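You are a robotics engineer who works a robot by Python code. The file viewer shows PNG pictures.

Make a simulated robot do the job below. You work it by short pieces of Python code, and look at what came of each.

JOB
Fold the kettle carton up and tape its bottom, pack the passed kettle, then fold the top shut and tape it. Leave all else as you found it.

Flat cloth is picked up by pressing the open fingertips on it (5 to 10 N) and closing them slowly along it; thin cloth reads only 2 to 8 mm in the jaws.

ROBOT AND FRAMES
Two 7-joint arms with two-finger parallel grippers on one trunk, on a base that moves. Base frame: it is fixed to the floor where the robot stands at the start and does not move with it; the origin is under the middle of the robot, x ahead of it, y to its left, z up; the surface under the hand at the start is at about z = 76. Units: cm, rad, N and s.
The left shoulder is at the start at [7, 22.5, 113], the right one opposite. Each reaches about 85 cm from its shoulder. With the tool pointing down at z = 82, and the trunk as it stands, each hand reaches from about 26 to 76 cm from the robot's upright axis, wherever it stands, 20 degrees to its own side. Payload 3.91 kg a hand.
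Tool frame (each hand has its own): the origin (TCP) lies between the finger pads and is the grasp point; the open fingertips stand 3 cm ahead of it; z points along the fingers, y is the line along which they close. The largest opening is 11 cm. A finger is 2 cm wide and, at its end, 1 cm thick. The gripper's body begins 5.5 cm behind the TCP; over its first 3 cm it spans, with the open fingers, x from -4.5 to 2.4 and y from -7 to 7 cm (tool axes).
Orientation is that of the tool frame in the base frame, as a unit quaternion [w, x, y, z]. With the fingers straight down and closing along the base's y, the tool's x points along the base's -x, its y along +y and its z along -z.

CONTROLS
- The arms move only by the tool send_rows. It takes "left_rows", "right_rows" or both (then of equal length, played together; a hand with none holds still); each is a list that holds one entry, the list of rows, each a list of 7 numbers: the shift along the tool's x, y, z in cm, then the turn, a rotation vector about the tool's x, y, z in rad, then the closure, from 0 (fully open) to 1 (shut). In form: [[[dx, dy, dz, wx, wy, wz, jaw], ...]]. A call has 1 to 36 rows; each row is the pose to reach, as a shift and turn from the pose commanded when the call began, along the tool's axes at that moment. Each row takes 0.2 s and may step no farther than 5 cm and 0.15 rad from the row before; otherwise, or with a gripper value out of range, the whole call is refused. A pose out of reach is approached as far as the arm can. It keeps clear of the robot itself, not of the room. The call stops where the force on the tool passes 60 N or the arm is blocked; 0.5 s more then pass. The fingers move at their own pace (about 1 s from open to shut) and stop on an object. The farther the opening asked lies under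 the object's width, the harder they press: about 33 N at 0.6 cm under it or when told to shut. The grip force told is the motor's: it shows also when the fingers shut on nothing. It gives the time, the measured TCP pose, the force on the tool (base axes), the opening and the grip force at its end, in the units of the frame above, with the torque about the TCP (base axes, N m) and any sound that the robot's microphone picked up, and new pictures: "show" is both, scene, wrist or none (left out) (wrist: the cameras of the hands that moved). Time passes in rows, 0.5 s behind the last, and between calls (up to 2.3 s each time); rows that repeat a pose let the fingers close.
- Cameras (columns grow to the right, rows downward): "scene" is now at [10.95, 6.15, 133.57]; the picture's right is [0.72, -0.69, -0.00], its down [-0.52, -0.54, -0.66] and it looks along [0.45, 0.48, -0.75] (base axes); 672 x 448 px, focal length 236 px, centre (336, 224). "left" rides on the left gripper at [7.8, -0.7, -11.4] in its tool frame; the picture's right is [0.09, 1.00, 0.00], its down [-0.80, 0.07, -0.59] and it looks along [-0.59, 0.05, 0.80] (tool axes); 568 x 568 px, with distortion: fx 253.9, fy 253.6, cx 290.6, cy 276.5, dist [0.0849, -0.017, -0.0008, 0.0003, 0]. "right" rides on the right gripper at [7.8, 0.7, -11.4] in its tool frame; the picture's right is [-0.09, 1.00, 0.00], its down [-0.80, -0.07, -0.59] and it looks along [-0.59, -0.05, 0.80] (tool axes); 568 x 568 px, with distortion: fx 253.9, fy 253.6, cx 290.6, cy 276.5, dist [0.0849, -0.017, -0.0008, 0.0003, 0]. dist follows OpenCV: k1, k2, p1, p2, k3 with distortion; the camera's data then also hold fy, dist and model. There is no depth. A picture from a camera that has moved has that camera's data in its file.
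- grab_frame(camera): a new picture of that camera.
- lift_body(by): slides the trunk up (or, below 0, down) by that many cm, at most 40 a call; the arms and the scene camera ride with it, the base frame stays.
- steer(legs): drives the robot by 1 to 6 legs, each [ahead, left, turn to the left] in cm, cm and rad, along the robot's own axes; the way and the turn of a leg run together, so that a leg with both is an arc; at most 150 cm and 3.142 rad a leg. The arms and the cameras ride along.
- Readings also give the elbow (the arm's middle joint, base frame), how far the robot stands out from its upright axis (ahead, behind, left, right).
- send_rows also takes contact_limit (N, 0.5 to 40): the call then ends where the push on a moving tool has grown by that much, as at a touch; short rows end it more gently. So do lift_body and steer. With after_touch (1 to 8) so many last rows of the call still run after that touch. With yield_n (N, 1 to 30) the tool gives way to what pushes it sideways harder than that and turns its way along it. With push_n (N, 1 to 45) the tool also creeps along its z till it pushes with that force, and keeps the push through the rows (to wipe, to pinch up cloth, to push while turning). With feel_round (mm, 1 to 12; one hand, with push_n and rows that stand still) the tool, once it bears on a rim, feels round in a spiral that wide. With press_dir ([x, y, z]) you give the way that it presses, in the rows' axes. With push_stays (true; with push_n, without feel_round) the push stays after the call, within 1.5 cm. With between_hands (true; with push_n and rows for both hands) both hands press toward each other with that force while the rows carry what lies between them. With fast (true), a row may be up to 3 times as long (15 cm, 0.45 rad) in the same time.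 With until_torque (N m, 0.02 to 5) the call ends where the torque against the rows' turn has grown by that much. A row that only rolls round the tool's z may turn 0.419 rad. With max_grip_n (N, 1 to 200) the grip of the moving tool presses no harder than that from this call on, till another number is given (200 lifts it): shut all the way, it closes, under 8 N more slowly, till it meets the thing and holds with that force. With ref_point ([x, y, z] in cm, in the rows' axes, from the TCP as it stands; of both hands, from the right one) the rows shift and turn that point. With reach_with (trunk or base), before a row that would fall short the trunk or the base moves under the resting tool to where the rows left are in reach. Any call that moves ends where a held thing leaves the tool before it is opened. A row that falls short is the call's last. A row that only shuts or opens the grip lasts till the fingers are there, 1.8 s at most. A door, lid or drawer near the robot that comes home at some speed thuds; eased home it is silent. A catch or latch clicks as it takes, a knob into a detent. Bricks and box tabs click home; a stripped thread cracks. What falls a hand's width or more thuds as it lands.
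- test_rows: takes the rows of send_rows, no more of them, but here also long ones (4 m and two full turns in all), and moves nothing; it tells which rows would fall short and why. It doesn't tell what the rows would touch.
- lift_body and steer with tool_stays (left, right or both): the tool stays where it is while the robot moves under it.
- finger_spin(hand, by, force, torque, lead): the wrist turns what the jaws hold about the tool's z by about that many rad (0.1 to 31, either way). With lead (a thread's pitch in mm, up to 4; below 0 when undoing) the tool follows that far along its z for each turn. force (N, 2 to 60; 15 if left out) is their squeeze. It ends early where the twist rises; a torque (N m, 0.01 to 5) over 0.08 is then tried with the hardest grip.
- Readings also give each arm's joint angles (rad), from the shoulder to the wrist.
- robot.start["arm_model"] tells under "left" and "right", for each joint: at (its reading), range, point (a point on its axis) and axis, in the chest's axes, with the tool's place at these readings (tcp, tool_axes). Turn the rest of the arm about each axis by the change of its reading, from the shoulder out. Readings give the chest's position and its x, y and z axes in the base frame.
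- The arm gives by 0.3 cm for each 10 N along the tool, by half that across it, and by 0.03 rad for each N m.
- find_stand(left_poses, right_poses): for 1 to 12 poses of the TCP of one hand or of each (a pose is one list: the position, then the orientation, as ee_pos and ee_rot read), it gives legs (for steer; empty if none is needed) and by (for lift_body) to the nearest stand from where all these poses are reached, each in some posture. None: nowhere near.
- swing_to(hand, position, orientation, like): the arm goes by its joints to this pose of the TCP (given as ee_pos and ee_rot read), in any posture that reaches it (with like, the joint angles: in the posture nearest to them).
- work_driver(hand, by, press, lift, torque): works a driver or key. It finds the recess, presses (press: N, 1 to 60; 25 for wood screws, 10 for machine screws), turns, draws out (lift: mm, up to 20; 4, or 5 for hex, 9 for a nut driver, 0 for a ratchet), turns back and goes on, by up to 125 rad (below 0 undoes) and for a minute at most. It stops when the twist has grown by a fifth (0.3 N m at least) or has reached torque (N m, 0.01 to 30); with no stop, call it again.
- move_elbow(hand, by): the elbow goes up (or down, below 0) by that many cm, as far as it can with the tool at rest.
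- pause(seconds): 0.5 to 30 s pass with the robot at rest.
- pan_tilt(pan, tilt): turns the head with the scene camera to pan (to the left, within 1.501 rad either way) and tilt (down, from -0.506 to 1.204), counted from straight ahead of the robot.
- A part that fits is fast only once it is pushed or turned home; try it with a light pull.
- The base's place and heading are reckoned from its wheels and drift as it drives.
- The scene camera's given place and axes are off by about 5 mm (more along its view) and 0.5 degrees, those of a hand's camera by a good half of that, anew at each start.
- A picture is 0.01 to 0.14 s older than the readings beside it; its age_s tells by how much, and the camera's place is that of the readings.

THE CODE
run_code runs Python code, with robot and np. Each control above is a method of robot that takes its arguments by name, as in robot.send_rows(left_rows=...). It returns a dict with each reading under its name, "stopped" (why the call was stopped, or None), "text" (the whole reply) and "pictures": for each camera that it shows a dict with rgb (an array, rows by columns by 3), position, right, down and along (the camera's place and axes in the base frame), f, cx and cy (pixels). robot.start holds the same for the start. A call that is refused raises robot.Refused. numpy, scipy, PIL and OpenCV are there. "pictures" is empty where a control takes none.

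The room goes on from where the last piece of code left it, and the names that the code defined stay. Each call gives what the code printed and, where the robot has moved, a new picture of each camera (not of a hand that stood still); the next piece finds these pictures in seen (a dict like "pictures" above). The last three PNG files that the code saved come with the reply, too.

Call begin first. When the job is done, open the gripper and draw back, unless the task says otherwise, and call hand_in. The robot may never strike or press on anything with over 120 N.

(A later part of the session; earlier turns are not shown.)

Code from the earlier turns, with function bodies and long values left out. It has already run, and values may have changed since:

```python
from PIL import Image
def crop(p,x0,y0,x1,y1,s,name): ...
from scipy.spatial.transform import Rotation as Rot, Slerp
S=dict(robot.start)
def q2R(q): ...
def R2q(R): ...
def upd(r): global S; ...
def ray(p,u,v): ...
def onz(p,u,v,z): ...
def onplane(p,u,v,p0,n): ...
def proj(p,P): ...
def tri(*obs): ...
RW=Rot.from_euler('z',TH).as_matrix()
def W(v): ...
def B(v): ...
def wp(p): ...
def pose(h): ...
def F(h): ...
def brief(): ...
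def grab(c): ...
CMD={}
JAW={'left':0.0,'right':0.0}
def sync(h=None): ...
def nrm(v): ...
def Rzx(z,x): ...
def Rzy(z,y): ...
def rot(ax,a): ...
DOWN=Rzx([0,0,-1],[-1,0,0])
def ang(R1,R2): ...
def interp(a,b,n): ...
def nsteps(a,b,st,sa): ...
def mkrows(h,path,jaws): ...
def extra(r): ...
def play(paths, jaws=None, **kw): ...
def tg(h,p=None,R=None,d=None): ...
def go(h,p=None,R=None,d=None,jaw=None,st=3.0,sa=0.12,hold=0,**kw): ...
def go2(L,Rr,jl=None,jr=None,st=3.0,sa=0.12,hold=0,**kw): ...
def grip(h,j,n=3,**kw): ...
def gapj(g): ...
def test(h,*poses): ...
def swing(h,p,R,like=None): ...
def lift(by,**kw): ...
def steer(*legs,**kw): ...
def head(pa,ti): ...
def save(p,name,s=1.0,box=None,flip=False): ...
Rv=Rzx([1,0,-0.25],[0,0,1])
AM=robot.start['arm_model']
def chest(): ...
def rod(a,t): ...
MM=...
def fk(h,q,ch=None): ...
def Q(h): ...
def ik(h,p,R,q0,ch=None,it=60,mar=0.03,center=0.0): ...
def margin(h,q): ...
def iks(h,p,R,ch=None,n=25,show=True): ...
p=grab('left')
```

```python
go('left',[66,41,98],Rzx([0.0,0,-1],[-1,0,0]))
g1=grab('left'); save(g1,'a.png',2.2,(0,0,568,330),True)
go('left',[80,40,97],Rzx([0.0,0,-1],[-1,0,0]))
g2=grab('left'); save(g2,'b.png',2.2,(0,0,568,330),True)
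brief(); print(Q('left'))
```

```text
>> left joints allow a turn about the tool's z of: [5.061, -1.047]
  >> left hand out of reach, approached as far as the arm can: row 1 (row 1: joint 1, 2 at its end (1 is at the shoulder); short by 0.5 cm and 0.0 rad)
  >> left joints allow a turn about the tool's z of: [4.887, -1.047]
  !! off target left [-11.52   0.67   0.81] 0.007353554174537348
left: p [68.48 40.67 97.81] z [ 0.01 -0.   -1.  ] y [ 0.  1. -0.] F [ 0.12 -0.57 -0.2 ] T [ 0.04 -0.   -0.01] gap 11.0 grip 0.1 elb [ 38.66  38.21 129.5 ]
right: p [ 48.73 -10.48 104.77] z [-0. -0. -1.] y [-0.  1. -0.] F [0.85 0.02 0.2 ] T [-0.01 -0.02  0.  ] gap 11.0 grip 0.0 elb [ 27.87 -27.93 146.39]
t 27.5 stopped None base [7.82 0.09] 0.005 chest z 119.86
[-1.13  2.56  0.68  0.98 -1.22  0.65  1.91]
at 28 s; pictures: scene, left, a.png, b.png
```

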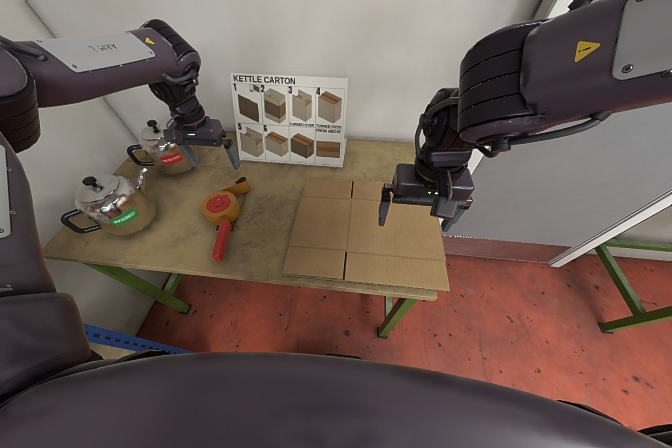

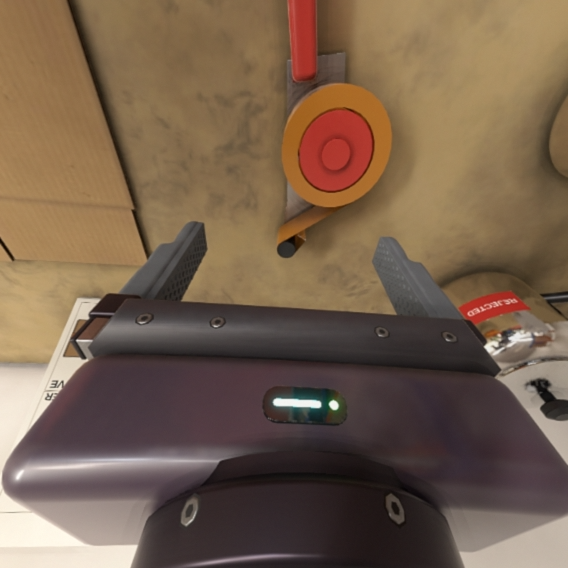

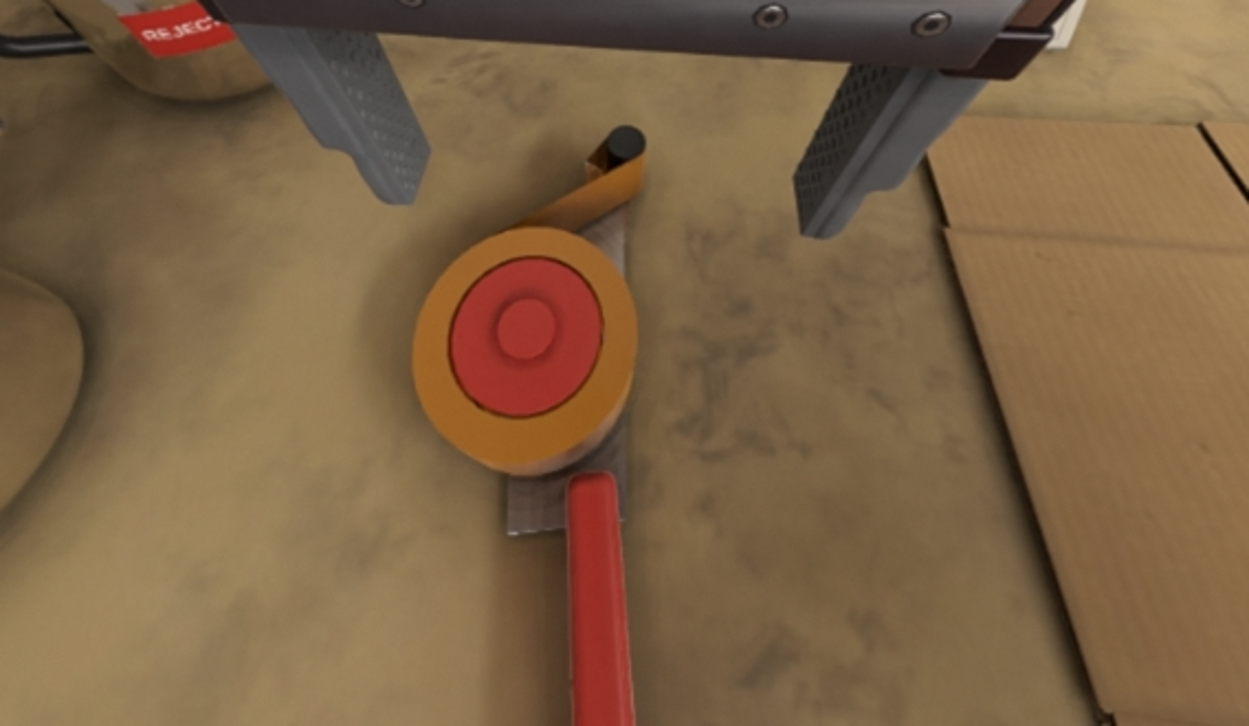

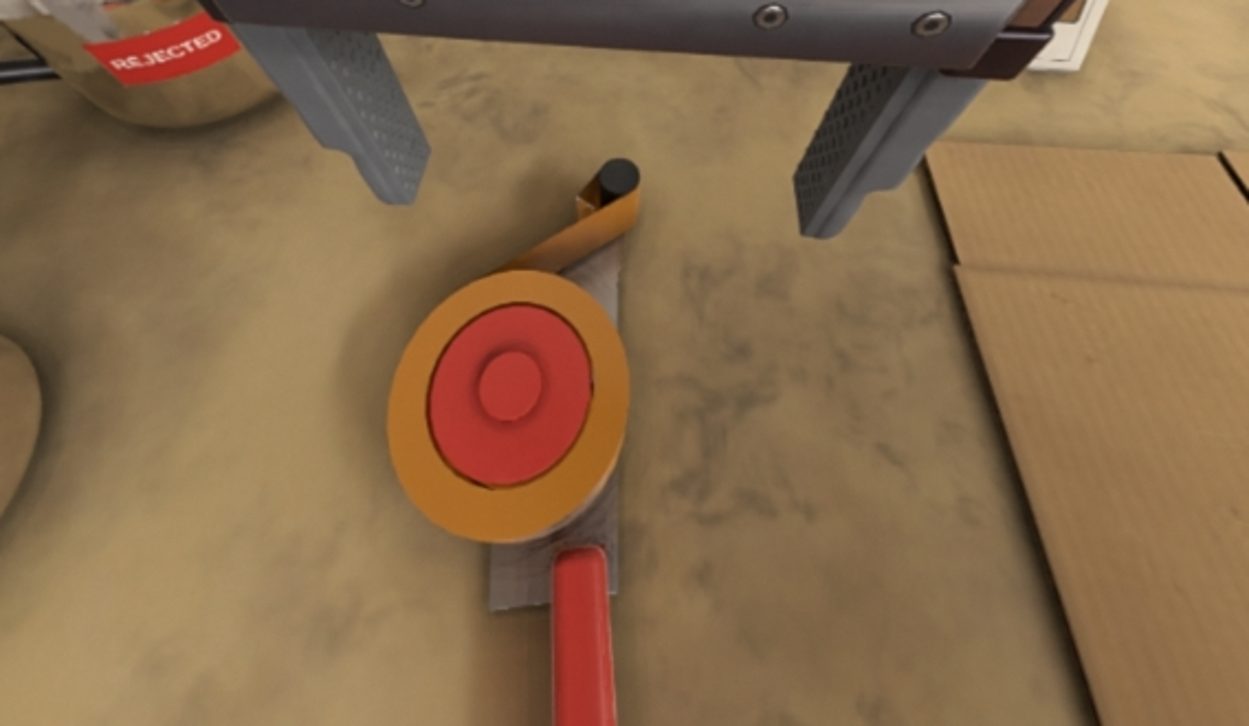

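```python
for cz in (120,135):
  ch=(np.array([8.2,0.3,cz]),np.eye(3))
  for nm,R in (('down',DOWN),('down x+',Rzx([0,0,-1],[1,0,0])),('45',Rzx([1,0,-1],[-1,0,0])),('45 x+',Rzx([1,0,-1],[1,0,0]))):
    print(cz,nm); iks('left',[62,35,95],R,ch)
```

```text
120 down
 q [ 2.09 -0.21  2.36  1.5   0.94  0.55 -2.83] m 0.17 elb [ 41.21  17.54 133.73]
 q [-0.92  2.49  0.48  1.5  -0.94  0.55  2.31] m 0.08 elb [ 35.27  39.99 133.59]
 q [ 1.76 -0.37  1.83  1.38  1.42  0.21 -2.58] m 0.04 elb [ 43.14  13.6  125.1 ]
120 down x+
 q [ 1.83 -0.35  1.93  1.4   1.34  0.28  0.53] m 0.05 elb [ 42.92  13.99 126.78]
 q [ 1.83  0.88 -1.94  1.37 -1.44  0.2  -1.09] m 0.03 elb [ 35.04  44.35 124.71]
 q [-0.88  2.54  0.39  1.52 -0.85  0.59 -0.78] m 0.03 elb [ 35.38  38.95 134.7 ]
120 45
 q [-0.7   1.87  0.34  2.05 -0.47 -0.4   2.08] m 0.45 elb [ 22.48  50.94 126.32]
 q [ 0.09  0.97  0.04  1.99 -1.05 -0.7   1.57] m 0.42 elb [ 18.43  47.37 103.54]
 q [ 2.09  1.41 -2.35  2.04 -0.59 -0.44  1.98] m 0.21 elb [ 21.02  51.9  122.04]
 q [ 0.38 -0.22  0.8   1.96 -1.28 -1.42  0.47] m 0.18 elb [27.22 17.55 93.14]
 q [ 0.42 -0.33  0.44  1.98  1.12 -1.44 -1.64] m 0.07 elb [28.2  13.65 94.65]
 q [ 0.3  -0.36  0.67  2.05 -0.38 -1.45 -0.37] m 0.04 elb [24.8  13.19 93.3 ]
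120 45 x+
 q [ 0.74  1.43 -0.9   2.03 -0.72 -0.5  -1.28] m 0.49 elb [ 19.7   52.02 116.76]
 q [ 0.1   1.04 -0.01  2.   -1.01 -0.67 -1.53] m 0.46 elb [ 18.4   48.45 105.27]
 q [-0.58  2.17  0.05  2.06 -0.24 -0.35 -0.87] m 0.39 elb [ 25.81  47.17 133.39]
 q [ 2.06  1.41 -2.32  2.04 -0.59 -0.44 -1.16] m 0.24 elb [ 20.99  51.91 121.88]
 q [-0.91  1.77  0.62  2.04 -0.56 -0.43 -1.13] m 0.24 elb [ 21.4   51.71 123.23]
 q [ 0.15  0.49  0.33  1.95 -1.32 -0.97 -1.87] m 0.14 elb [20.66 37.24 94.52]
135 down
 q [ 0.42  0.05  0.4   1.37 -0.53 -1.8   0.13] m 0.20 elb [ 28.72  24.82 108.51]
 q [ 0.4   0.17  0.03  1.35  0.67 -1.81 -0.76] m 0.19 elb [ 28.41  27.83 108.78]
 q [ 1.74 -0.16  2.4   1.32  0.82  0.34 -2.79] m 0.17 elb [ 44.54  19.12 138.62]
 q [ 1.23 -0.33  1.46  1.12  1.43 -0.28 -2.32] m 0.04 elb [ 42.35  14.73 125.71]
135 down x+
 q [ 1.67  0.74 -2.27  1.28 -0.98  0.25 -0.99] m 0.29 elb [ 38.07  41.63 136.24]
 q [ 0.37  0.11  0.21  1.4   0.1  -1.79  2.81] m 0.19 elb [ 27.58  26.16 108.09]
 q [ 0.47  0.03  0.5   1.31 -0.85 -1.83 -2.77] m 0.18 elb [ 30.05  24.46 109.21]
 q [ 0.47  0.23 -0.11  1.25  1.08 -1.86  2.08] m 0.15 elb [ 30.    29.08 109.95]
 q [ 1.47 -0.31  1.89  1.21  1.21  0.03  0.65] m 0.10 elb [ 43.84  15.31 131.5 ]
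 q [ 1.13  0.81 -1.28  1.13 -1.4  -0.25 -1.32] m 0.06 elb [ 35.05  43.02 126.32]
135 45
 q [-0.13  0.61  0.03  1.76 -0.51 -0.69  0.83] m 0.75 elb [ 13.67  39.82 110.53]
 q [ 1.33  1.24 -2.05  1.79 -0.1  -0.49  1.77] m 0.52 elb [ 25.64  50.38 131.6 ]
 q [-0.07  0.1   0.38  1.76 -0.57 -0.88  0.27] m 0.50 elb [ 14.67  26.39 105.28]
 q [ 0.07 -0.25  0.64  1.77 -0.46 -1.   -0.24] m 0.15 elb [ 18.6   16.26 105.93]
 q [ 1.62 -0.37  2.35  1.76  0.57 -0.83 -2.79] m 0.03 elb [ 43.38  12.97 135.27]
135 45 x+
 q [ 0.51  1.25 -1.08  1.78 -0.23 -0.52 -1.61] m 0.73 elb [ 21.23  50.42 125.84]
 q [-0.13  0.46  0.14  1.76 -0.55 -0.75 -2.47] m 0.54 elb [ 13.39  36.08 108.29]
 q [ 1.35  1.24 -2.08  1.79 -0.1  -0.49 -1.36] m 0.49 elb [ 25.8   50.34 131.78]
 q [ 0.06 -0.24  0.62  1.77 -0.47 -1.    2.92] m 0.08 elb [ 18.37  16.68 105.81]
 q [ 1.62 -0.37  2.35  1.76  0.57 -0.83  0.35] m 0.03 elb [ 43.38  12.97 135.27]
at 28 s; pictures: none, as the robot has not moved
```

```python
lift(15)
R45=Rzx([1,0,-1],[1,0,0])
ol=iks('left',[58,35,112],R45); orr=iks('right',[58,-30,112],R45)
```

```text
q [-0.17  1.27  0.19  2.18 -0.97 -0.56 -1.33] m 0.34 elb [ 15.39  51.24 126.18]
 q [ 0.71  1.6  -0.86  2.2  -0.72 -0.46 -1.18] m 0.32 elb [ 16.37  52.47 135.06]
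 q [-0.85  1.54  0.72  2.19 -0.75 -0.47 -1.2 ] m 0.30 elb [ 16.18  52.46 133.96]
 q [-0.27  2.08 -0.15  2.22 -0.32 -0.37 -0.93] m 0.30 elb [ 20.64  48.8  148.12]
 q [ 2.16  1.6  -2.29  2.19 -0.75 -0.47 -1.19] m 0.28 elb [ 16.21  52.47 134.12]
 q [ 0.22 -0.18  0.3   2.17  0.99 -1.6   1.8 ] m 0.22 elb [ 23.46  17.83 106.26]
 q [ 0.11  1.17 -0.06  2.24 -1.11 -0.71 -1.2 ] m 0.28 elb [ 19.02 -50.14 123.25]
 q [ 0.78  1.46 -0.87  2.26 -0.88 -0.61 -1.05] m 0.26 elb [ 19.94 -52.2  132.23]
 q [ 2.14  1.45 -2.3   2.26 -0.77 -0.57 -0.99] m 0.25 elb [ 20.67 -52.15 136.26]
 q [-0.88  1.7   0.72  2.26 -0.76 -0.57 -0.98] m 0.25 elb [ 20.8  -52.09 136.87]
 q [ 0.07 -0.17  0.15  2.26  0.75 -1.52  2.17] m 0.23 elb [ 19.51 -17.65 105.33]
 q [-0.43  2.34 -0.03  2.29 -0.26 -0.46 -0.66] m 0.23 elb [ 26.12 -44.17 152.74]
at 30 s; pictures: scene, right, left
```

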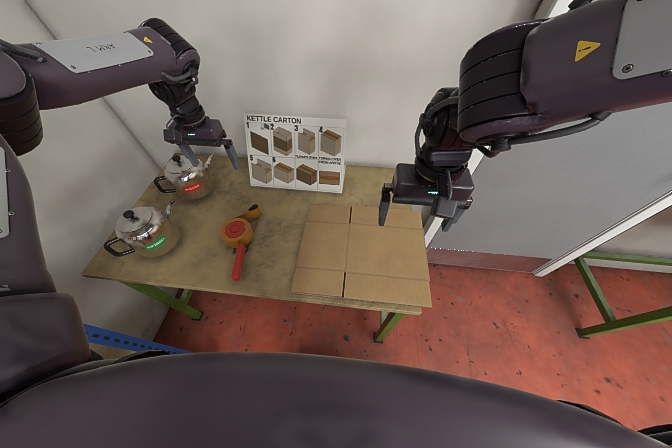

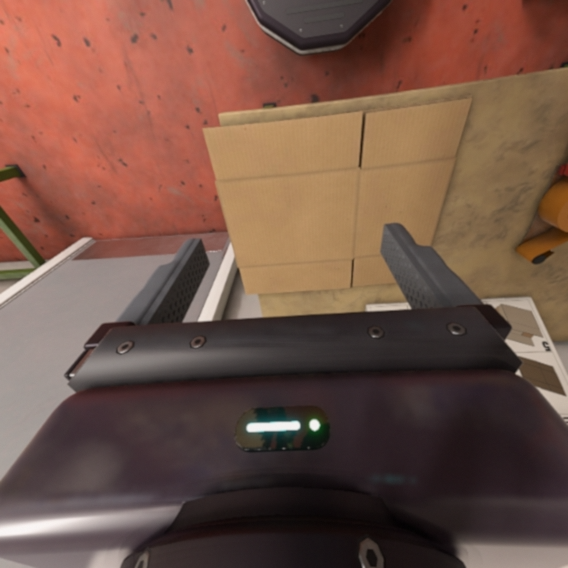

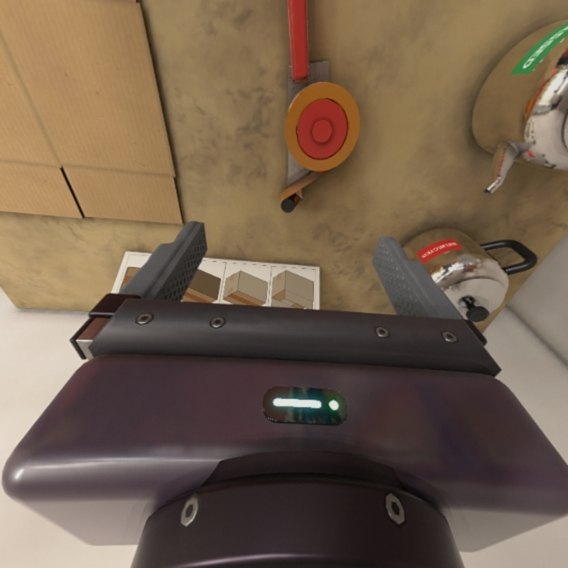

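```python
g3=wp(seen['left']); s3=wp(seen['scene']); r3=wp(seen['right'])
R45=Rzx([1,0,-1],[1,0,0])
for h,y in (('right',-30),('left',35)):
    try:
        swing(h,[62,y,112],R45,like=[0.3,1.2,-0.4,2.1,-0.9,-0.6,-1.3]); print(Q(h))
    except robot.Refused as e: print(h,e)
brief()
```

```text
[ 0.43  1.21 -0.4   2.11 -1.03 -0.68 -1.21]
[ 0.32  1.31 -0.31  2.05 -0.92 -0.54 -1.31]
left: p [ 61.94  35.1  112.04] z [ 0.71 -0.   -0.71] y [ 0. -1.  0.] F [-0.71  1.31  0.7 ] T [-0.01 -0.02 -0.01] gap 11.0 grip 0.1 elb [ 18.98  51.3  127.72]
right: p [ 61.98 -30.06 111.96] z [ 0.71 -0.   -0.7 ] y [-0. -1. -0.] F [-0.3   1.27 -0.2 ] T [-0.01  0.06  0.  ] gap 11.0 grip 0.0 elb [ 21.8  -50.09 125.33]
t 40.5 stopped None base [7.82 0.09] 0.005 chest z 134.9
at 40 s; pictures: scene, right, left
```

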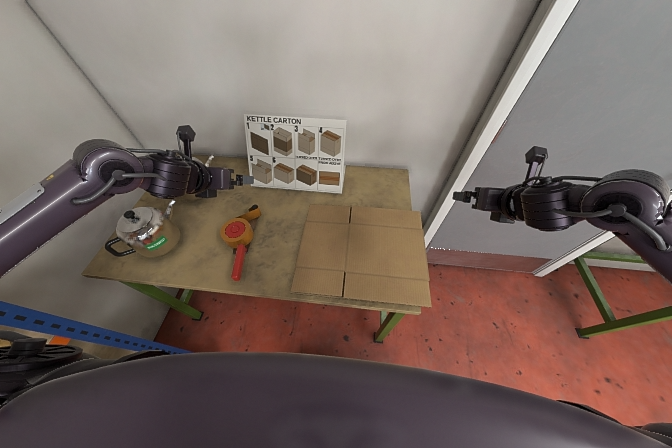

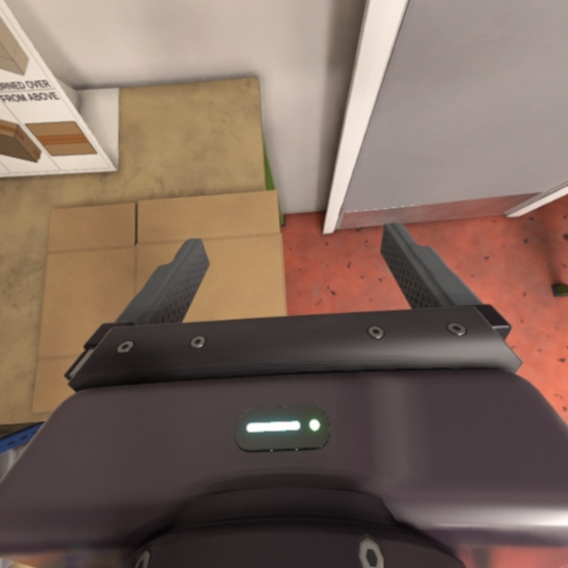

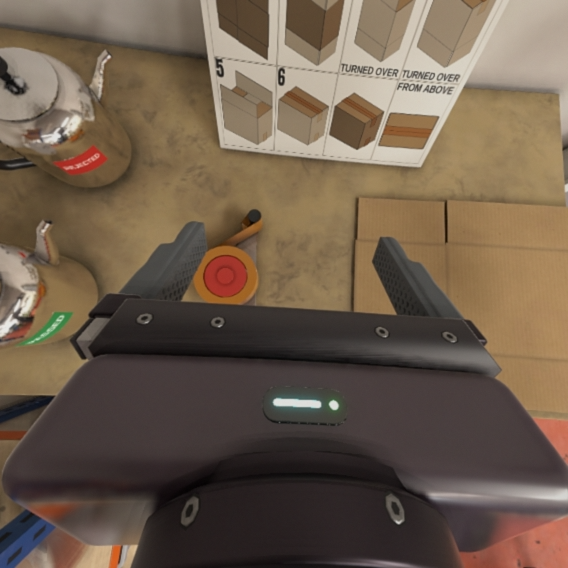

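```python
g4=wp(seen['left']); s4=wp(seen['scene']); r4=wp(seen['right'])
def fl(u,v,s=2.2,w=568,h=330): return (w-u/s-0.5,h-v/s-0.5)
print('roller top',tri((g1,*fl(627,142)),(g2,287,249),(g3,288,205),(g4,254,215)))
print('hub top',tri((g1,*fl(526,328)),(g2,336,153),(g3,322,131),(g4,225,276)))
print('handle far end',tri((g1,*fl(592,478)),(g2,304,78),(g3,300,76)))
for uv in [(287,60),(346,53),(287,215)]: print('plate',onz(g2,*uv,76.3))
print('carton',tri((g3,182,223),(g4,358,197),(r4,51,208)),tri((g3,83,217),(g4,446,200),(r4,136,202)),tri((g3,61,167),(g4,446,243),(r4,136,244)))
print(tri((r3,203,128),(s4,432,306)),tri((r3,241,291),(r4,277,190)))
Rl=Rzx([0.6,1,-0.25],[-1,0.6,0])
iks('right',[40,-8,82],Rl)
```

```text
roller top (array([76.94, 40.82, 81.41]), [0.06, 0.15, 0.11, 0.21])
hub top (array([65.71, 44.84, 81.43]), [0.05, 0.15, 0.13, 0.33])
handle far end (array([60.37, 41.16, 79.25]), [0.01, 0.21, 0.2])
plate [59.42 39.51 76.3 ]
plate [58.51 45.01 76.3 ]
plate [74.77 40.68 76.3 ]
carton (array([84.71, 20.24, 76.22]), [0.05, 0.16, 0.12]) (array([84.84,  2.63, 76.99]), [0.21, 0.02, 0.22]) (array([75.98,  2.61, 76.86]), [0.26, 0.09, 0.17])
(array([ 45.72, -25.6 ,  80.6 ]), [0.52, 0.52]) (array([ 83.62, -26.69,  78.63]), [0.39, 0.39])
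 q [ 0.06  0.82 -1.31  1.49  0.34  0.54  2.09] m 0.91 elb [ 17.36 -43.13 113.1 ]
 q [-0.41  0.19  0.02  1.37 -1.04  0.27  1.15] m 0.43 elb [  5.39 -28.23 107.06]
 q [ 2.93  2.42  2.31  1.5  -0.08  0.57  1.8 ] m 0.04 elb [ 11.83 -41.2  111.57]
at 40 s; pictures: none, as the robot has not moved
```

```python
Rl=Rzx([0.8,1,-0.15],[-1,0.8,0])
go('right',[42,-12,100],Rl)
print(Q('right'))
go('right',[35,-2,81],Rl)
brief();print(Q('right'))
e1=grab('right'); print(e1['position'])
Image.fromarray(e1['rgb']).rotate(90).resize((1136,1136),Image.BICUBIC).save('a.png')
```

```text
>> right hand out of reach, approached as far as the arm can: row 11 (row 11: joint 3, 7 at its end (1 is at the shoulder); short by 1.3 cm and 0.087 rad)
  >> right joints allow a turn about the tool's z of: [5.934, 0.0]
  !! off target right [ 9.26 -8.44  5.71] 1.0054937059390638
[ 1.38  1.28 -2.58  2.26  1.02 -0.34 -3.02]
  >> right hand out of reach, approached as far as the arm can: row 1 (row 1: joint 3, 7 at its end (1 is at the shoulder); short by 2.7 cm and 0.087 rad)
  >> right joints allow a turn about the tool's z of: [5.934, 0.0]
  !! off target right [ 16.34 -18.13  24.46] 0.998958691552407
left: p [ 61.93  35.08 112.04] z [ 0.71 -0.   -0.71] y [ 0. -1.  0.] F [1.68 0.58 0.  ] T [ 0.03 -0.01 -0.02] gap 11.0 grip 0.0 elb [ 19.02  51.33 127.75]
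right: p [ 51.34 -20.13 105.46] z [ 0.9   0.35 -0.25] y [ 0.41 -0.58  0.7 ] F [-0.73 -0.27 -0.9 ] T [-0.03 -0.01 -0.04] gap 11.0 grip 0.0 elb [ 24.65 -50.61 131.24]
t 45.8 stopped None base [7.82 0.09] 0.005 chest z 134.77
[ 1.38  1.28 -2.57  2.25  1.01 -0.34 -3.02]
[ 40.52 -18.66 114.04]
at 46 s; pictures: scene, right, a.png
```

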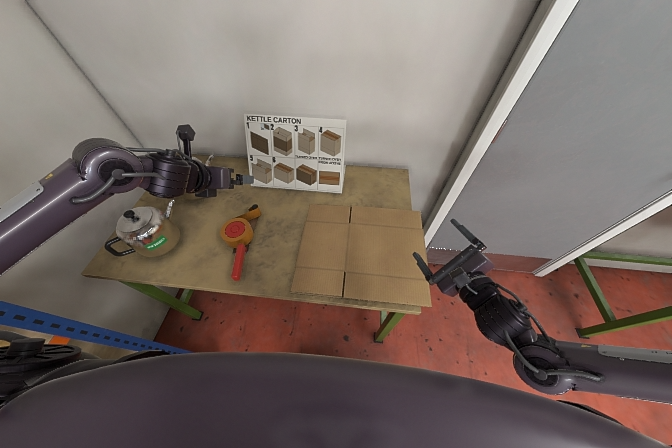

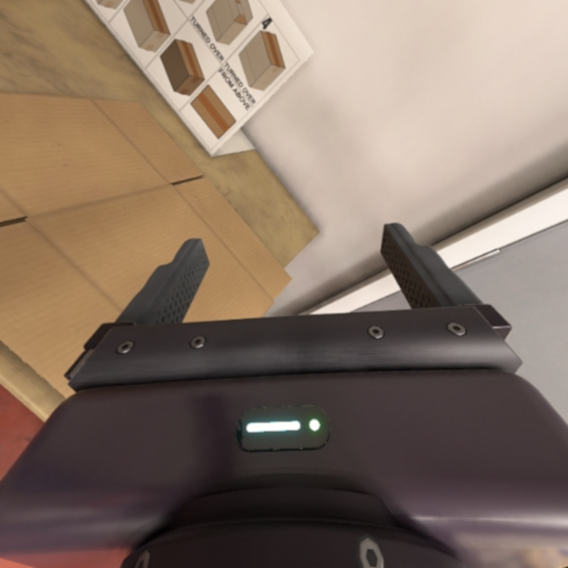

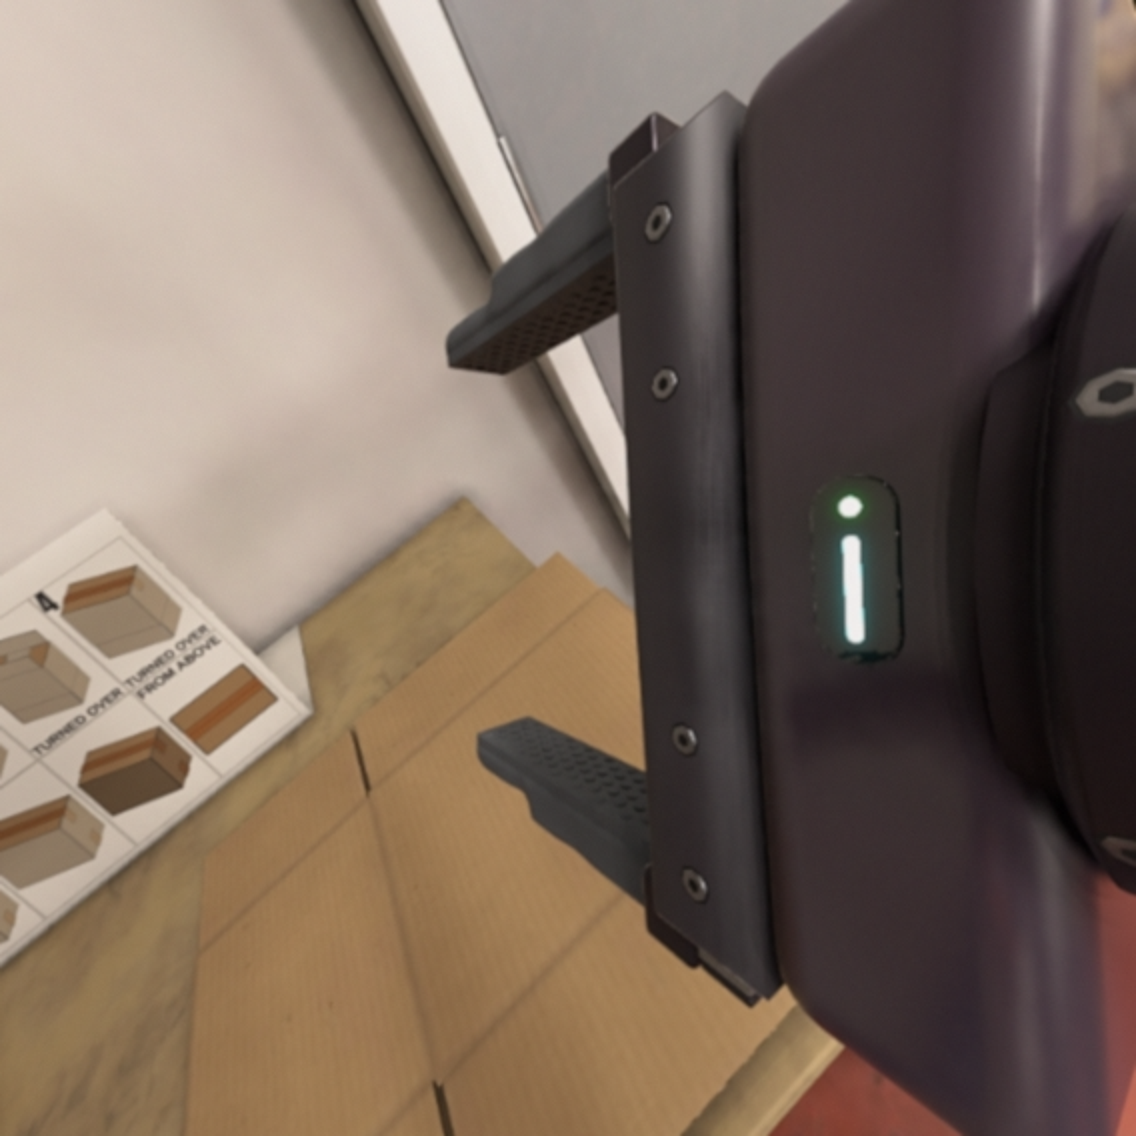

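```python
class Miss(Exception): pass
_play=play
def play(paths,jaws=None,ok=False,**kw):
    r=_play(paths,jaws,**kw)
    if (r.get('off') or (r['stopped'] and 'contact_limit' not in kw)) and not ok:
        brief(); print(Q('left'),Q('right')); raise Miss(str(r['stopped']))
    return r
def handpts(p,R,gap=11):
    g=gap/2+1
    L=[[x,y,3] for x in(-1,1) for y in(-g,g)]+[[x,y,z] for x in(-4.5,2.4) for y in(-7,7) for z in(-5.5,-8.5,-12)]+[[10,y,z] for y in(-2.5,2.5) for z in(-10,-15)]+[[x,y,-19] for x in(-4.5,4.5) for y in (-4.5,4.5)]
    return p+np.array(L)@R.T
def jpath(h,q1,q0=None,st=3.0,sa=0.13):
    q0=Q(h) if q0 is None else q0; N=300; ch=chest()
    P=[fk(h,q0+(q1-q0)*i/N,ch)[:2] for i in range(N+1)]
    off=CMD[h][0]-P[0][0]
    out=[];last=P[0]
    for i in range(1,N+1):
        if i==N or np.linalg.norm(P[i+1][0]-last[0])>st or ang(P[i+1][1],last[1])>sa: out.append((P[i][0]+off*(1-i/N),P[i][1])); last=P[i]
    return out
def bbox(path,gap=11):
    A=np.vstack([handpts(p,R,gap) for p,R in path]); return A.min(0),A.max(0)
def track(h,path,q0=None,ch=None,center=0.01):
    q=Q(h) if q0 is None else np.array(q0); worst=(0,0); mm=9
    for p,R in path:
        q,ep,ea,pts=ik(h,p,R,q,ch,it=30,center=center); worst=(max(worst[0],ep),max(worst[1],ea)); mm=min(mm,margin(h,q))
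    return q,np.array(worst),mm
def jgo(h,p,R,like,jaw=None,dry=False):
    q1,ep,ea,pts=ik(h,np.array(p,float),R,like,center=0.01)
    path=jpath(h,q1); path[-1]=(np.array(p,float),R)
    print(' jgo',h,q1,'err %.2f %.3f'%(ep,ea),'n',len(path),'bbox',*bbox(path))
    if ep>0.3 or ea>0.03: raise Miss('ik')
    if not dry: return play({h:path},{h:jaw})
Rl=Rzx([0.8,1,-0.15],[-1,0.8,0])
go('right',[50,-32,105],Rzx([1,0.1,-0.6],[0,0,1]))
print(Q('right'))
jgo('right',[40,-25,92],Rl,[0,0.8,-1,1.6,0.3,0.5,2],dry=True)
```

```text
>> right joints allow a turn about the tool's z of: [4.887, -1.047]
[ 1.25  1.77 -2.15  2.34  0.38 -0.45 -1.93]
 jgo right [-0.39  1.22 -0.84  1.7   0.54  0.77  2.34] err 0.00 0.000 n 37 bbox [ 22.7  -43.26  85.2 ] [ 55.88 -16.41 121.06]
at 48 s; pictures: scene, right
```

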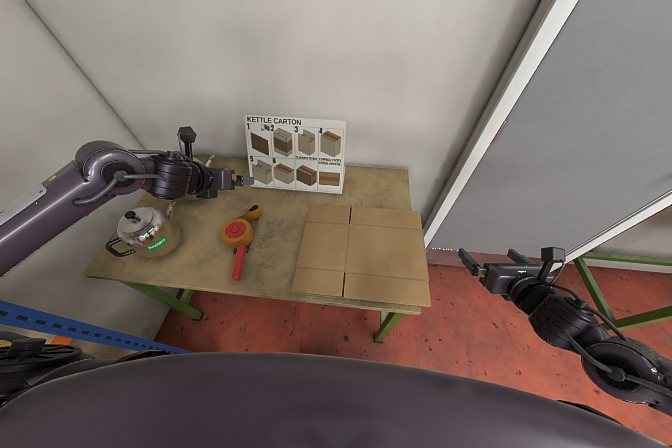

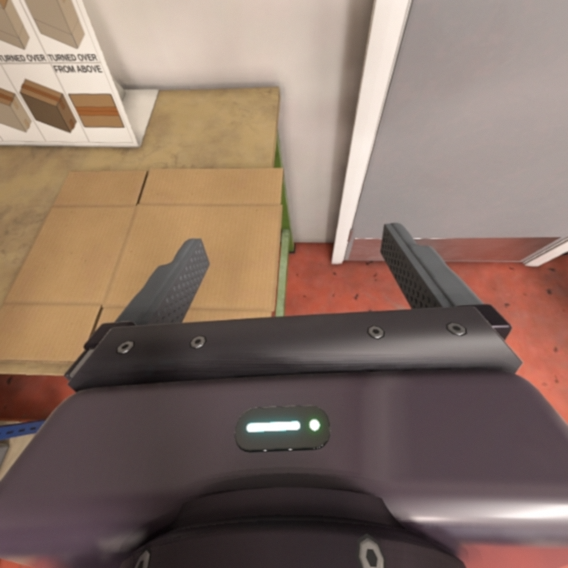

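```python
jgo('right',[40,-25,92],Rl,[0,0.8,-1,1.6,0.3,0.5,2])
go('right',[37,-8,80],Rl)
brief();print(Q('right'))
e1=grab('right'); print(e1['position'])
Image.fromarray(e1['rgb']).rotate(90).resize((1136,1136),Image.BICUBIC).save('a.png')
```

```text
jgo right [-0.39  1.22 -0.84  1.7   0.54  0.77  2.34] err 0.00 0.000 n 37 bbox [ 22.7  -43.26  85.2 ] [ 55.88 -16.41 121.06]
  >> right joints allow a turn about the tool's z of: [0.349, -5.585]
  >> right joints allow a turn about the tool's z of: [0.349, -5.76]
  >> right joints allow a turn about the tool's z of: [2.269, -5.76]
left: p [ 61.92  35.13 112.03] z [ 0.71 -0.   -0.71] y [ 0. -1.  0.] F [-0.91  0.43  0.  ] T [ 0.   -0.02  0.02] gap 11.0 grip 0.1 elb [ 18.82  51.68 128.02]
right: p [36.72 -8.01 79.94] z [ 0.62  0.78 -0.12] y [0.07 0.09 0.99] F [0.44 0.06 0.1 ] T [-0.01  0.01  0.02] gap 11.0 grip 0.1 elb [ 21.36 -38.78 110.46]
t 58.7 stopped None base [7.82 0.09] 0.005 chest z 135.01
[ 0.27  0.64 -1.94  1.21  1.1   0.42  2.49]
[ 23.58 -11.81  82.06]
at 59 s; pictures: scene, right, a.png
```

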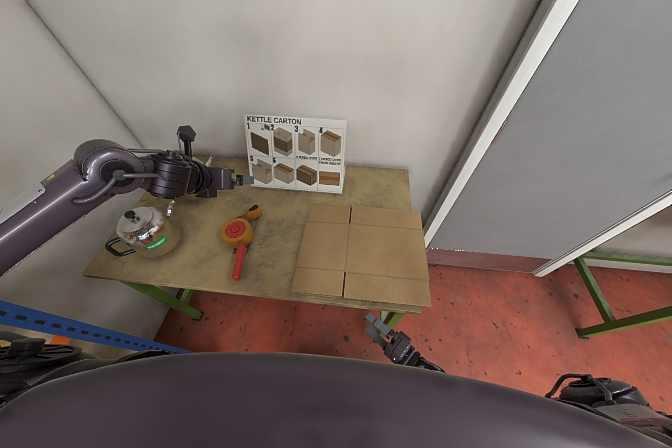

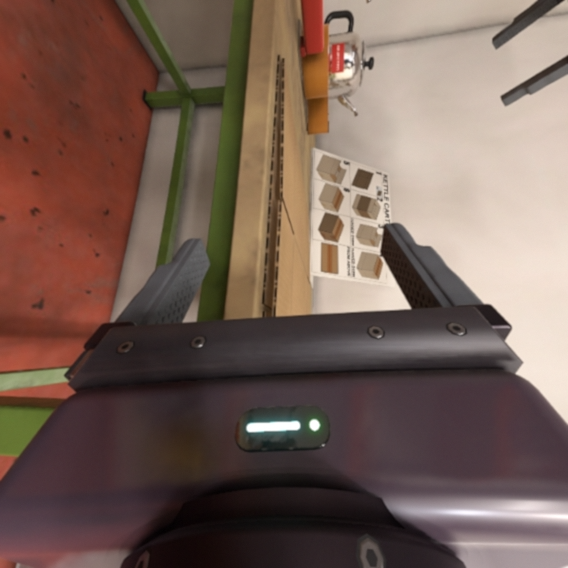

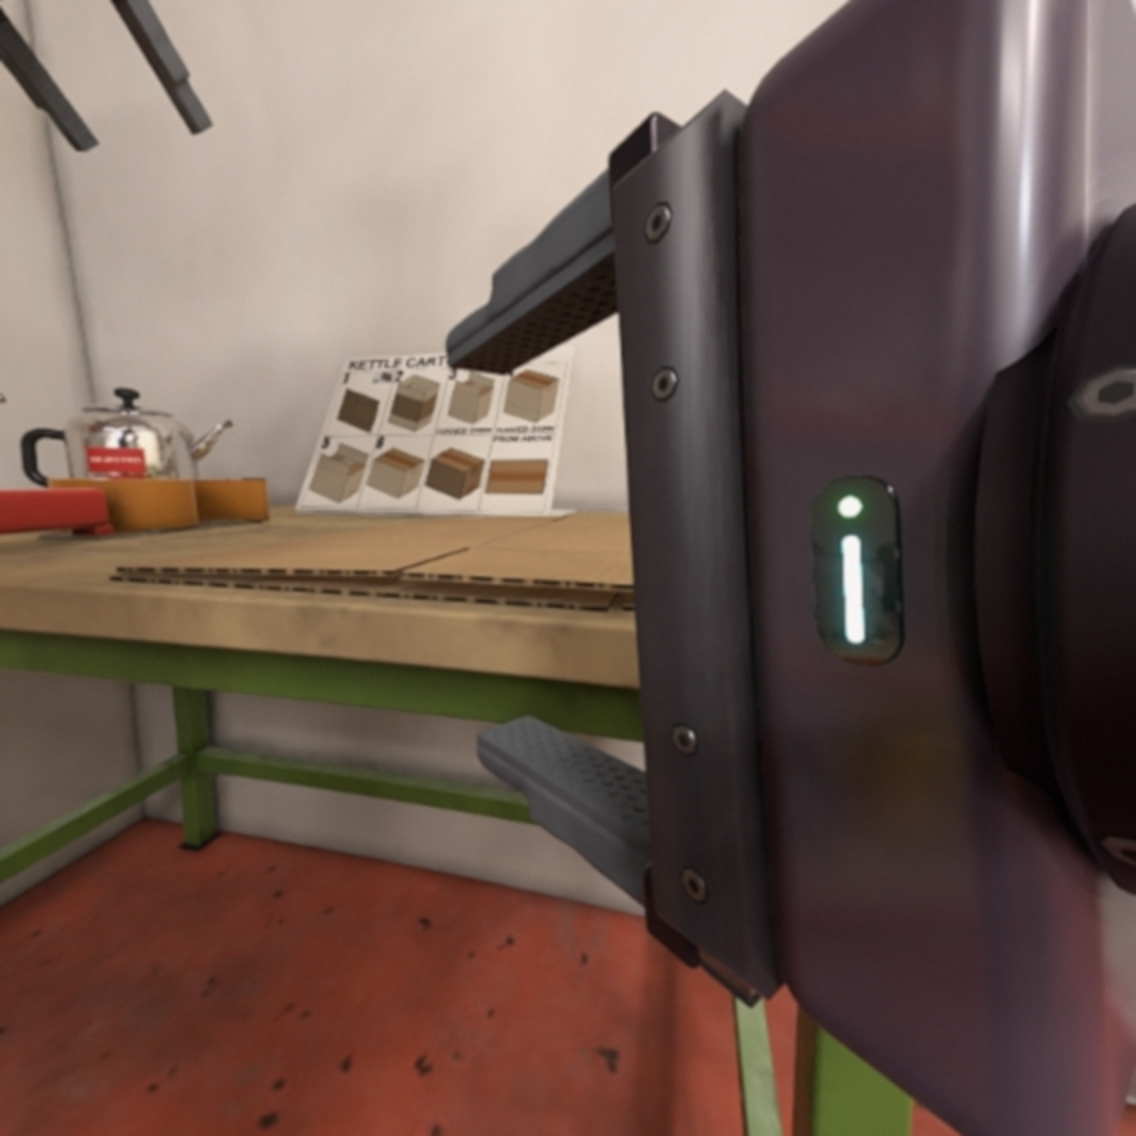

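```python
def unrot90(u,v,s=2): return (568-v/s-0.5,u/s-0.5)
for n,uv in dict(botL=(112,579),topL=(119,569),topslot=(400,576),topR=(630,585),botslot=(615,607),botmid=(400,594)).items(): print(n,onplane(e1,*unrot90(*uv),[46.3,0,0],[1,0,0]))
print('edge',onplane(e1,*unrot90(400,606),[44,0,0],[1,0,0]))
Image.fromarray(e1['rgb']).rotate(90).crop((0,180,330,330)).resize((1650,750),Image.BICUBIC).save('a.png')
```

```text
botL [46.3  20.51 76.12]
topL [46.3  19.92 76.73]
topslot [46.3   2.27 77.12]
topR [46.3  -9.39 77.25]
botslot [46.3  -8.73 76.19]
botmid [46.3   2.32 76.18]
edge [44.    0.91 76.21]
at 59 s; pictures: a.png
```

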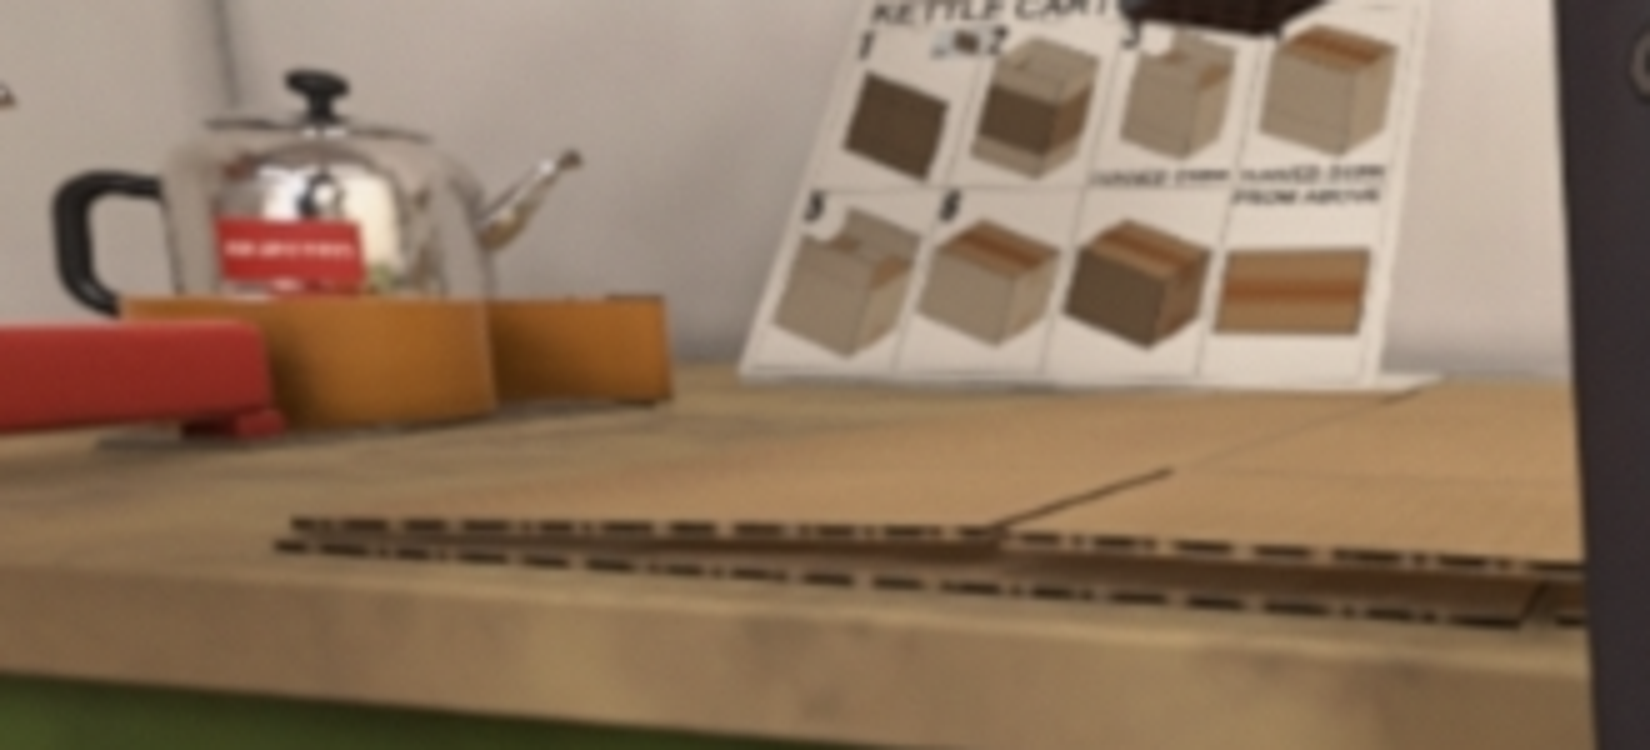

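```python
def Rpitch(dy,beta,x): return Rzx([0,dy*np.cos(beta),-np.sin(beta)],x)
for cz in (112,122):
  ch=(np.array([17,-3,cz]),np.eye(3)); print('chest',cz)
  print('left fence'); iks('left',[65,23,79],Rpitch(-1,0.65,[0,0,1]),ch)
  for xx in ([1,0,0],[-1,0,0]):
    print('right palm',xx); iks('right',[65,-27,81],Rpitch(1,0.1,xx),ch)
    print('right palm end',xx); iks('right',[65,-5,95],Rpitch(1,0.9,xx),ch)
```

```text
chest 112
left fence
 q [ 0.94  1.1  -1.15  1.39 -1.16  0.67 -2.89] m 0.11 elb [ 36.4   45.19 103.83]
right palm [1, 0, 0]
 q [ 0.9   1.07 -1.35  1.27 -0.69  1.26 -1.15] m 0.75 elb [ 36.7  -51.05 102.25]
 q [ 1.25  0.97 -2.24  1.19  1.    1.22  0.1 ] m 0.32 elb [ 40.55 -49.67 105.05]
 q [ 0.78  0.9  -0.98  1.05 -1.38  1.11 -1.68] m 0.08 elb [ 38.53 -48.23  98.61]
right palm end [1, 0, 0]
 q [ 1.76  0.74 -1.69  1.82 -0.91  0.41 -0.31] m 0.56 elb [ 46.84 -44.47 116.18]
 q [ 2.19  0.61 -2.28  1.87 -0.39  0.55 -0.06] m 0.29 elb [ 45.11 -41.75 125.72]
 q [ 1.24  0.62 -0.98  1.73 -1.42  0.13 -0.52] m 0.05 elb [ 48.06 -41.8  104.76]
 q [-0.94  2.54  0.85  1.87 -0.38  0.55 -0.05] m 0.03 elb [ 45.08 -41.65 125.9 ]
right palm [-1, 0, 0]
 q [ 1.06  1.11 -1.7   1.34 -0.1   1.29  2.43] m 0.57 elb [ 36.7  -51.79 104.42]
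 q [ 0.81  0.95 -1.08  1.12 -1.22  1.17  1.59] m 0.25 elb [ 37.98 -49.14  99.6 ]
 q [ 1.25  0.95 -2.28  1.16  1.09  1.2  -2.97] m 0.03 elb [ 41.02 -49.28 104.87]
right palm end [-1, 0, 0]
 q [ 1.72  0.74 -1.64  1.82 -0.94  0.4   2.81] m 0.19 elb [ 46.94 -44.49 115.43]
 q [-1.12  2.45  1.11  1.85 -0.63  0.5   2.96] m 0.03 elb [ 45.89 -43.53 121.73]
chest 122
left fence
 q [ 1.04  0.98 -1.61  1.19 -0.8   0.81 -2.87] m 0.13 elb [ 39.54  43.02 112.82]
 q [ 1.49  0.89 -2.51  1.28  0.13  0.92 -2.2 ] m 0.05 elb [ 43.33  41.77 119.03]
 q [ 0.64  0.78 -0.7   0.94 -1.44  0.36  2.96] m 0.03 elb [ 38.31  39.35 105.21]
right palm [1, 0, 0]
 q [ 0.87  0.87 -1.68  0.97 -0.03  1.4  -0.8 ] m 0.60 elb [ 39.55 -47.38 108.39]
 q [ 0.91  0.73 -1.55  0.73 -0.97  1.45 -1.61] m 0.50 elb [ 42.48 -44.23 107.51]
 q [ 0.78  0.73 -1.78  0.72  0.99  1.46  0.07] m 0.48 elb [ 40.12 -44.31 104.96]
right palm end [1, 0, 0]
 q [ 1.5   0.72 -1.67  1.76 -0.85  0.26 -0.48] m 0.61 elb [ 47.46 -44.05 120.08]
 q [ 1.92  0.6  -2.26  1.81 -0.38  0.39 -0.22] m 0.31 elb [ 48.24 -41.35 129.56]
 q [ 0.98  0.6  -0.94  1.67 -1.34 -0.04 -0.72] m 0.13 elb [ 45.69 -41.22 108.55]
right palm [-1, 0, 0]
 q [ 0.87  0.87 -1.7   0.97  0.06  1.4   2.41] m 0.59 elb [ 39.51 -47.38 108.34]
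 q [ 0.91  0.73 -1.55  0.74 -0.95  1.45  1.54] m 0.51 elb [ 42.4  -44.32 107.53]
 q [ 0.76  0.7  -1.75  0.66  1.09  1.49 -2.97] m 0.03 elb [ 40.13 -43.47 104.11]
right palm end [-1, 0, 0]
 q [ 1.5   0.72 -1.68  1.76 -0.85  0.26  2.66] m 0.34 elb [ 47.47 -44.06 120.21]
at 59 s; pictures: none, as the robot has not moved
```

```python
go('right',[36,-25,90],Rl)
go('right',[50,-40,102],Rzx([0.4,1,-0.15],[-1,0,0]),jaw=1.0)
steer([9,-3,0])
lift(-12)
print(Q('left'),Q('right'))
RL=Rzx([1,-0.25,-0.8],[0,0,1])
go('left',[66,30,92],RL)
go('right',[66,-38,86],Rpitch(1,0.0,[-1,0,0]))
brief();print(Q('left'),Q('right'))
```

```text
>> right joints allow a turn about the tool's z of: [0.349, -5.585]
  >> right joints allow a turn about the tool's z of: [1.571, -6.283]
[ 0.33  1.32 -0.33  2.04 -0.91 -0.54 -1.31] [ 0.58  1.38 -1.57  1.24  0.87  1.25  3.02]
  >> left joints allow a turn about the tool's z of: [1.222, -4.538]
  >> right joints allow a turn about the tool's z of: [0.175, -5.411]
left: p [65.87 30.14 91.96] z [ 0.77 -0.2  -0.61] y [-0.24 -0.97  0.  ] F [-0.33 -0.63 -0.4 ] T [-0.02  0.03  0.  ] gap 11.0 grip 0.0 elb [ 25.59  49.94 123.16]
right: p [ 65.98 -38.1   86.16] z [-0.  1. -0.] y [-0.  0.  1.] F [0.42 0.28 1.5 ] T [ 0.01 -0.01 -0.01] gap 0.0 grip 24.4 elb [ 39.74 -47.09 109.45]
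t 71.5 stopped None base [16.88 -2.79] 0.01 chest z 123.23
[-0.11  1.61 -0.51  2.11 -0.05 -0.32 -1.67] [ 0.84  0.87 -1.57  0.64 -0.03  1.8   2.38]
at 72 s; pictures: scene, right, left
```

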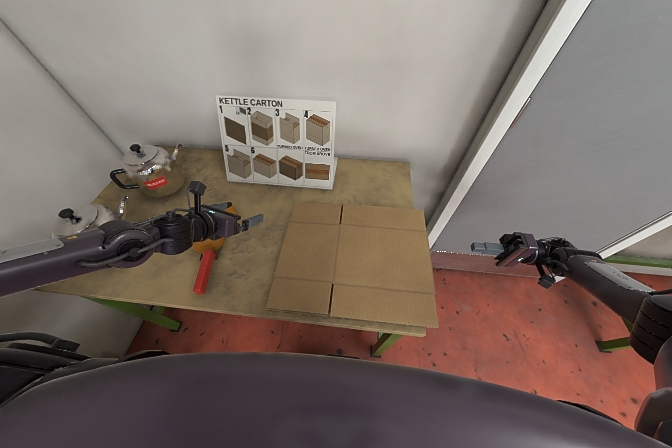

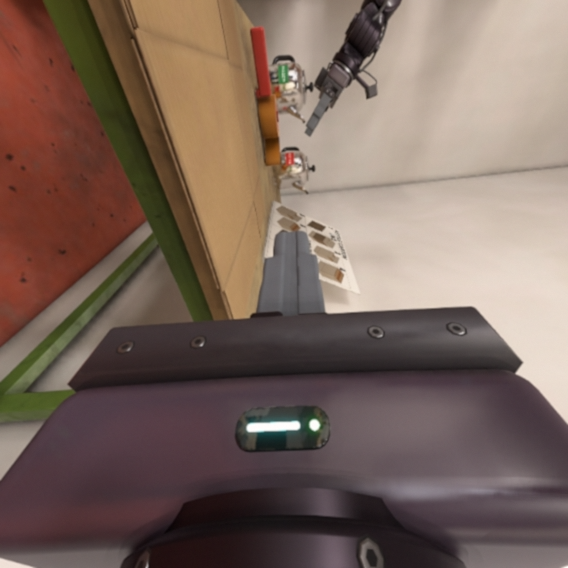

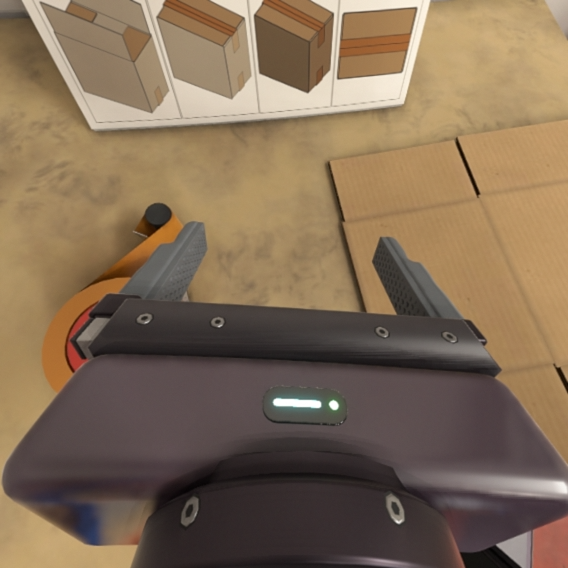

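```python
l5=wp(seen['left']); r5=wp(seen['right']); s5=wp(seen['scene'])
for uv in [(330,161),(343,222),(365,310),(479,195),(457,138)]: print('l',onz(l5,*uv,76.8))
for uv in [(135,30),(218,290),(131,2)]: print('r',onz(r5,*uv,77.6))
for uv in [(267,309),(293,203),(438,327),(423,209)]: print('s',onz(s5,*uv,77))
print('roller',tri((g2,287,249),(g1,*fl(627,142)),(l5,157,213)))
def tcp_for(pt,R,loc): return np.array(pt,float)-R@np.array(loc,float)
RL=Rzx([1,-0.3,-0.8],[0,0,1])
pL=tcp_for([66,21.6,78],RL,[-1,6.5,3]); print(pL,bbox([(pL-[0,0,2],RL)]))
go('left',pL+[0,0,4],RL); go('left',pL,RL)
r=go('left',d=[0,0,-3],st=0.25,contact_limit=4)
brief(); print(pose('left')[0]+pose('left')[1]@[-1,6.5,3])
```

```text
l [84.26 20.15 76.8 ]
l [75.42 20.51 76.8 ]
l [64.3  20.72 76.8 ]
l [76.17  2.23 76.8 ]
l [85.04  2.06 76.8 ]
r [ 55.35 -27.46  77.6 ]
r [ 74.7  -28.59  77.6 ]
r [ 54.12 -26.69  77.6 ]
s [46.26 18.73 77.  ]
s [84.25 19.75 77.  ]
s [ 46.6  -26.96  77.  ]
s [ 86.5  -27.18  77.  ]
roller (array([77.58, 40.87, 80.45]), [0.1, 0.09, 0.03])
[66.17 28.34 80.62] (array([47.81, 21.25, 76.  ]), array([70.9 , 38.56, 95.68]))
  >> left joints allow a turn about the tool's z of: [1.047, -5.934]
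  >> left joints allow a turn about the tool's z of: [1.047, -6.109]
  >> left joints allow a turn about the tool's z of: [1.047, -5.934]
  >> stopped in row 10 (left hand): the force on the tool changed by as much as was asked; the commanded pose now lies on the row's line, as far along as the tool got
left: p [66.17 28.42 78.62] z [ 0.76 -0.23 -0.61] y [-0.29 -0.96  0.  ] F [-0.49  1.34  3.1 ] T [-0.03 -0.03 -0.03] gap 11.0 grip 0.1 elb [ 24.38  46.45 109.49]
right: p [ 65.99 -37.96  85.83] z [ 0.  1. -0.] y [-0.  0.  1.] F [0.13 0.06 0.1 ] T [ 0.   -0.02  0.  ] gap 0.0 grip 24.8 elb [ 39.92 -46.77 109.04]
t 76.0 stopped stopped in row 10 (left hand): the force on the tool changed by as much as was asked; the commanded pose now lies on the row's line, as far along as the tool got base [16.87 -2.78] 0.01 chest z 123.02
[66.   21.68 76.  ]
at 76 s; pictures: scene, left
```

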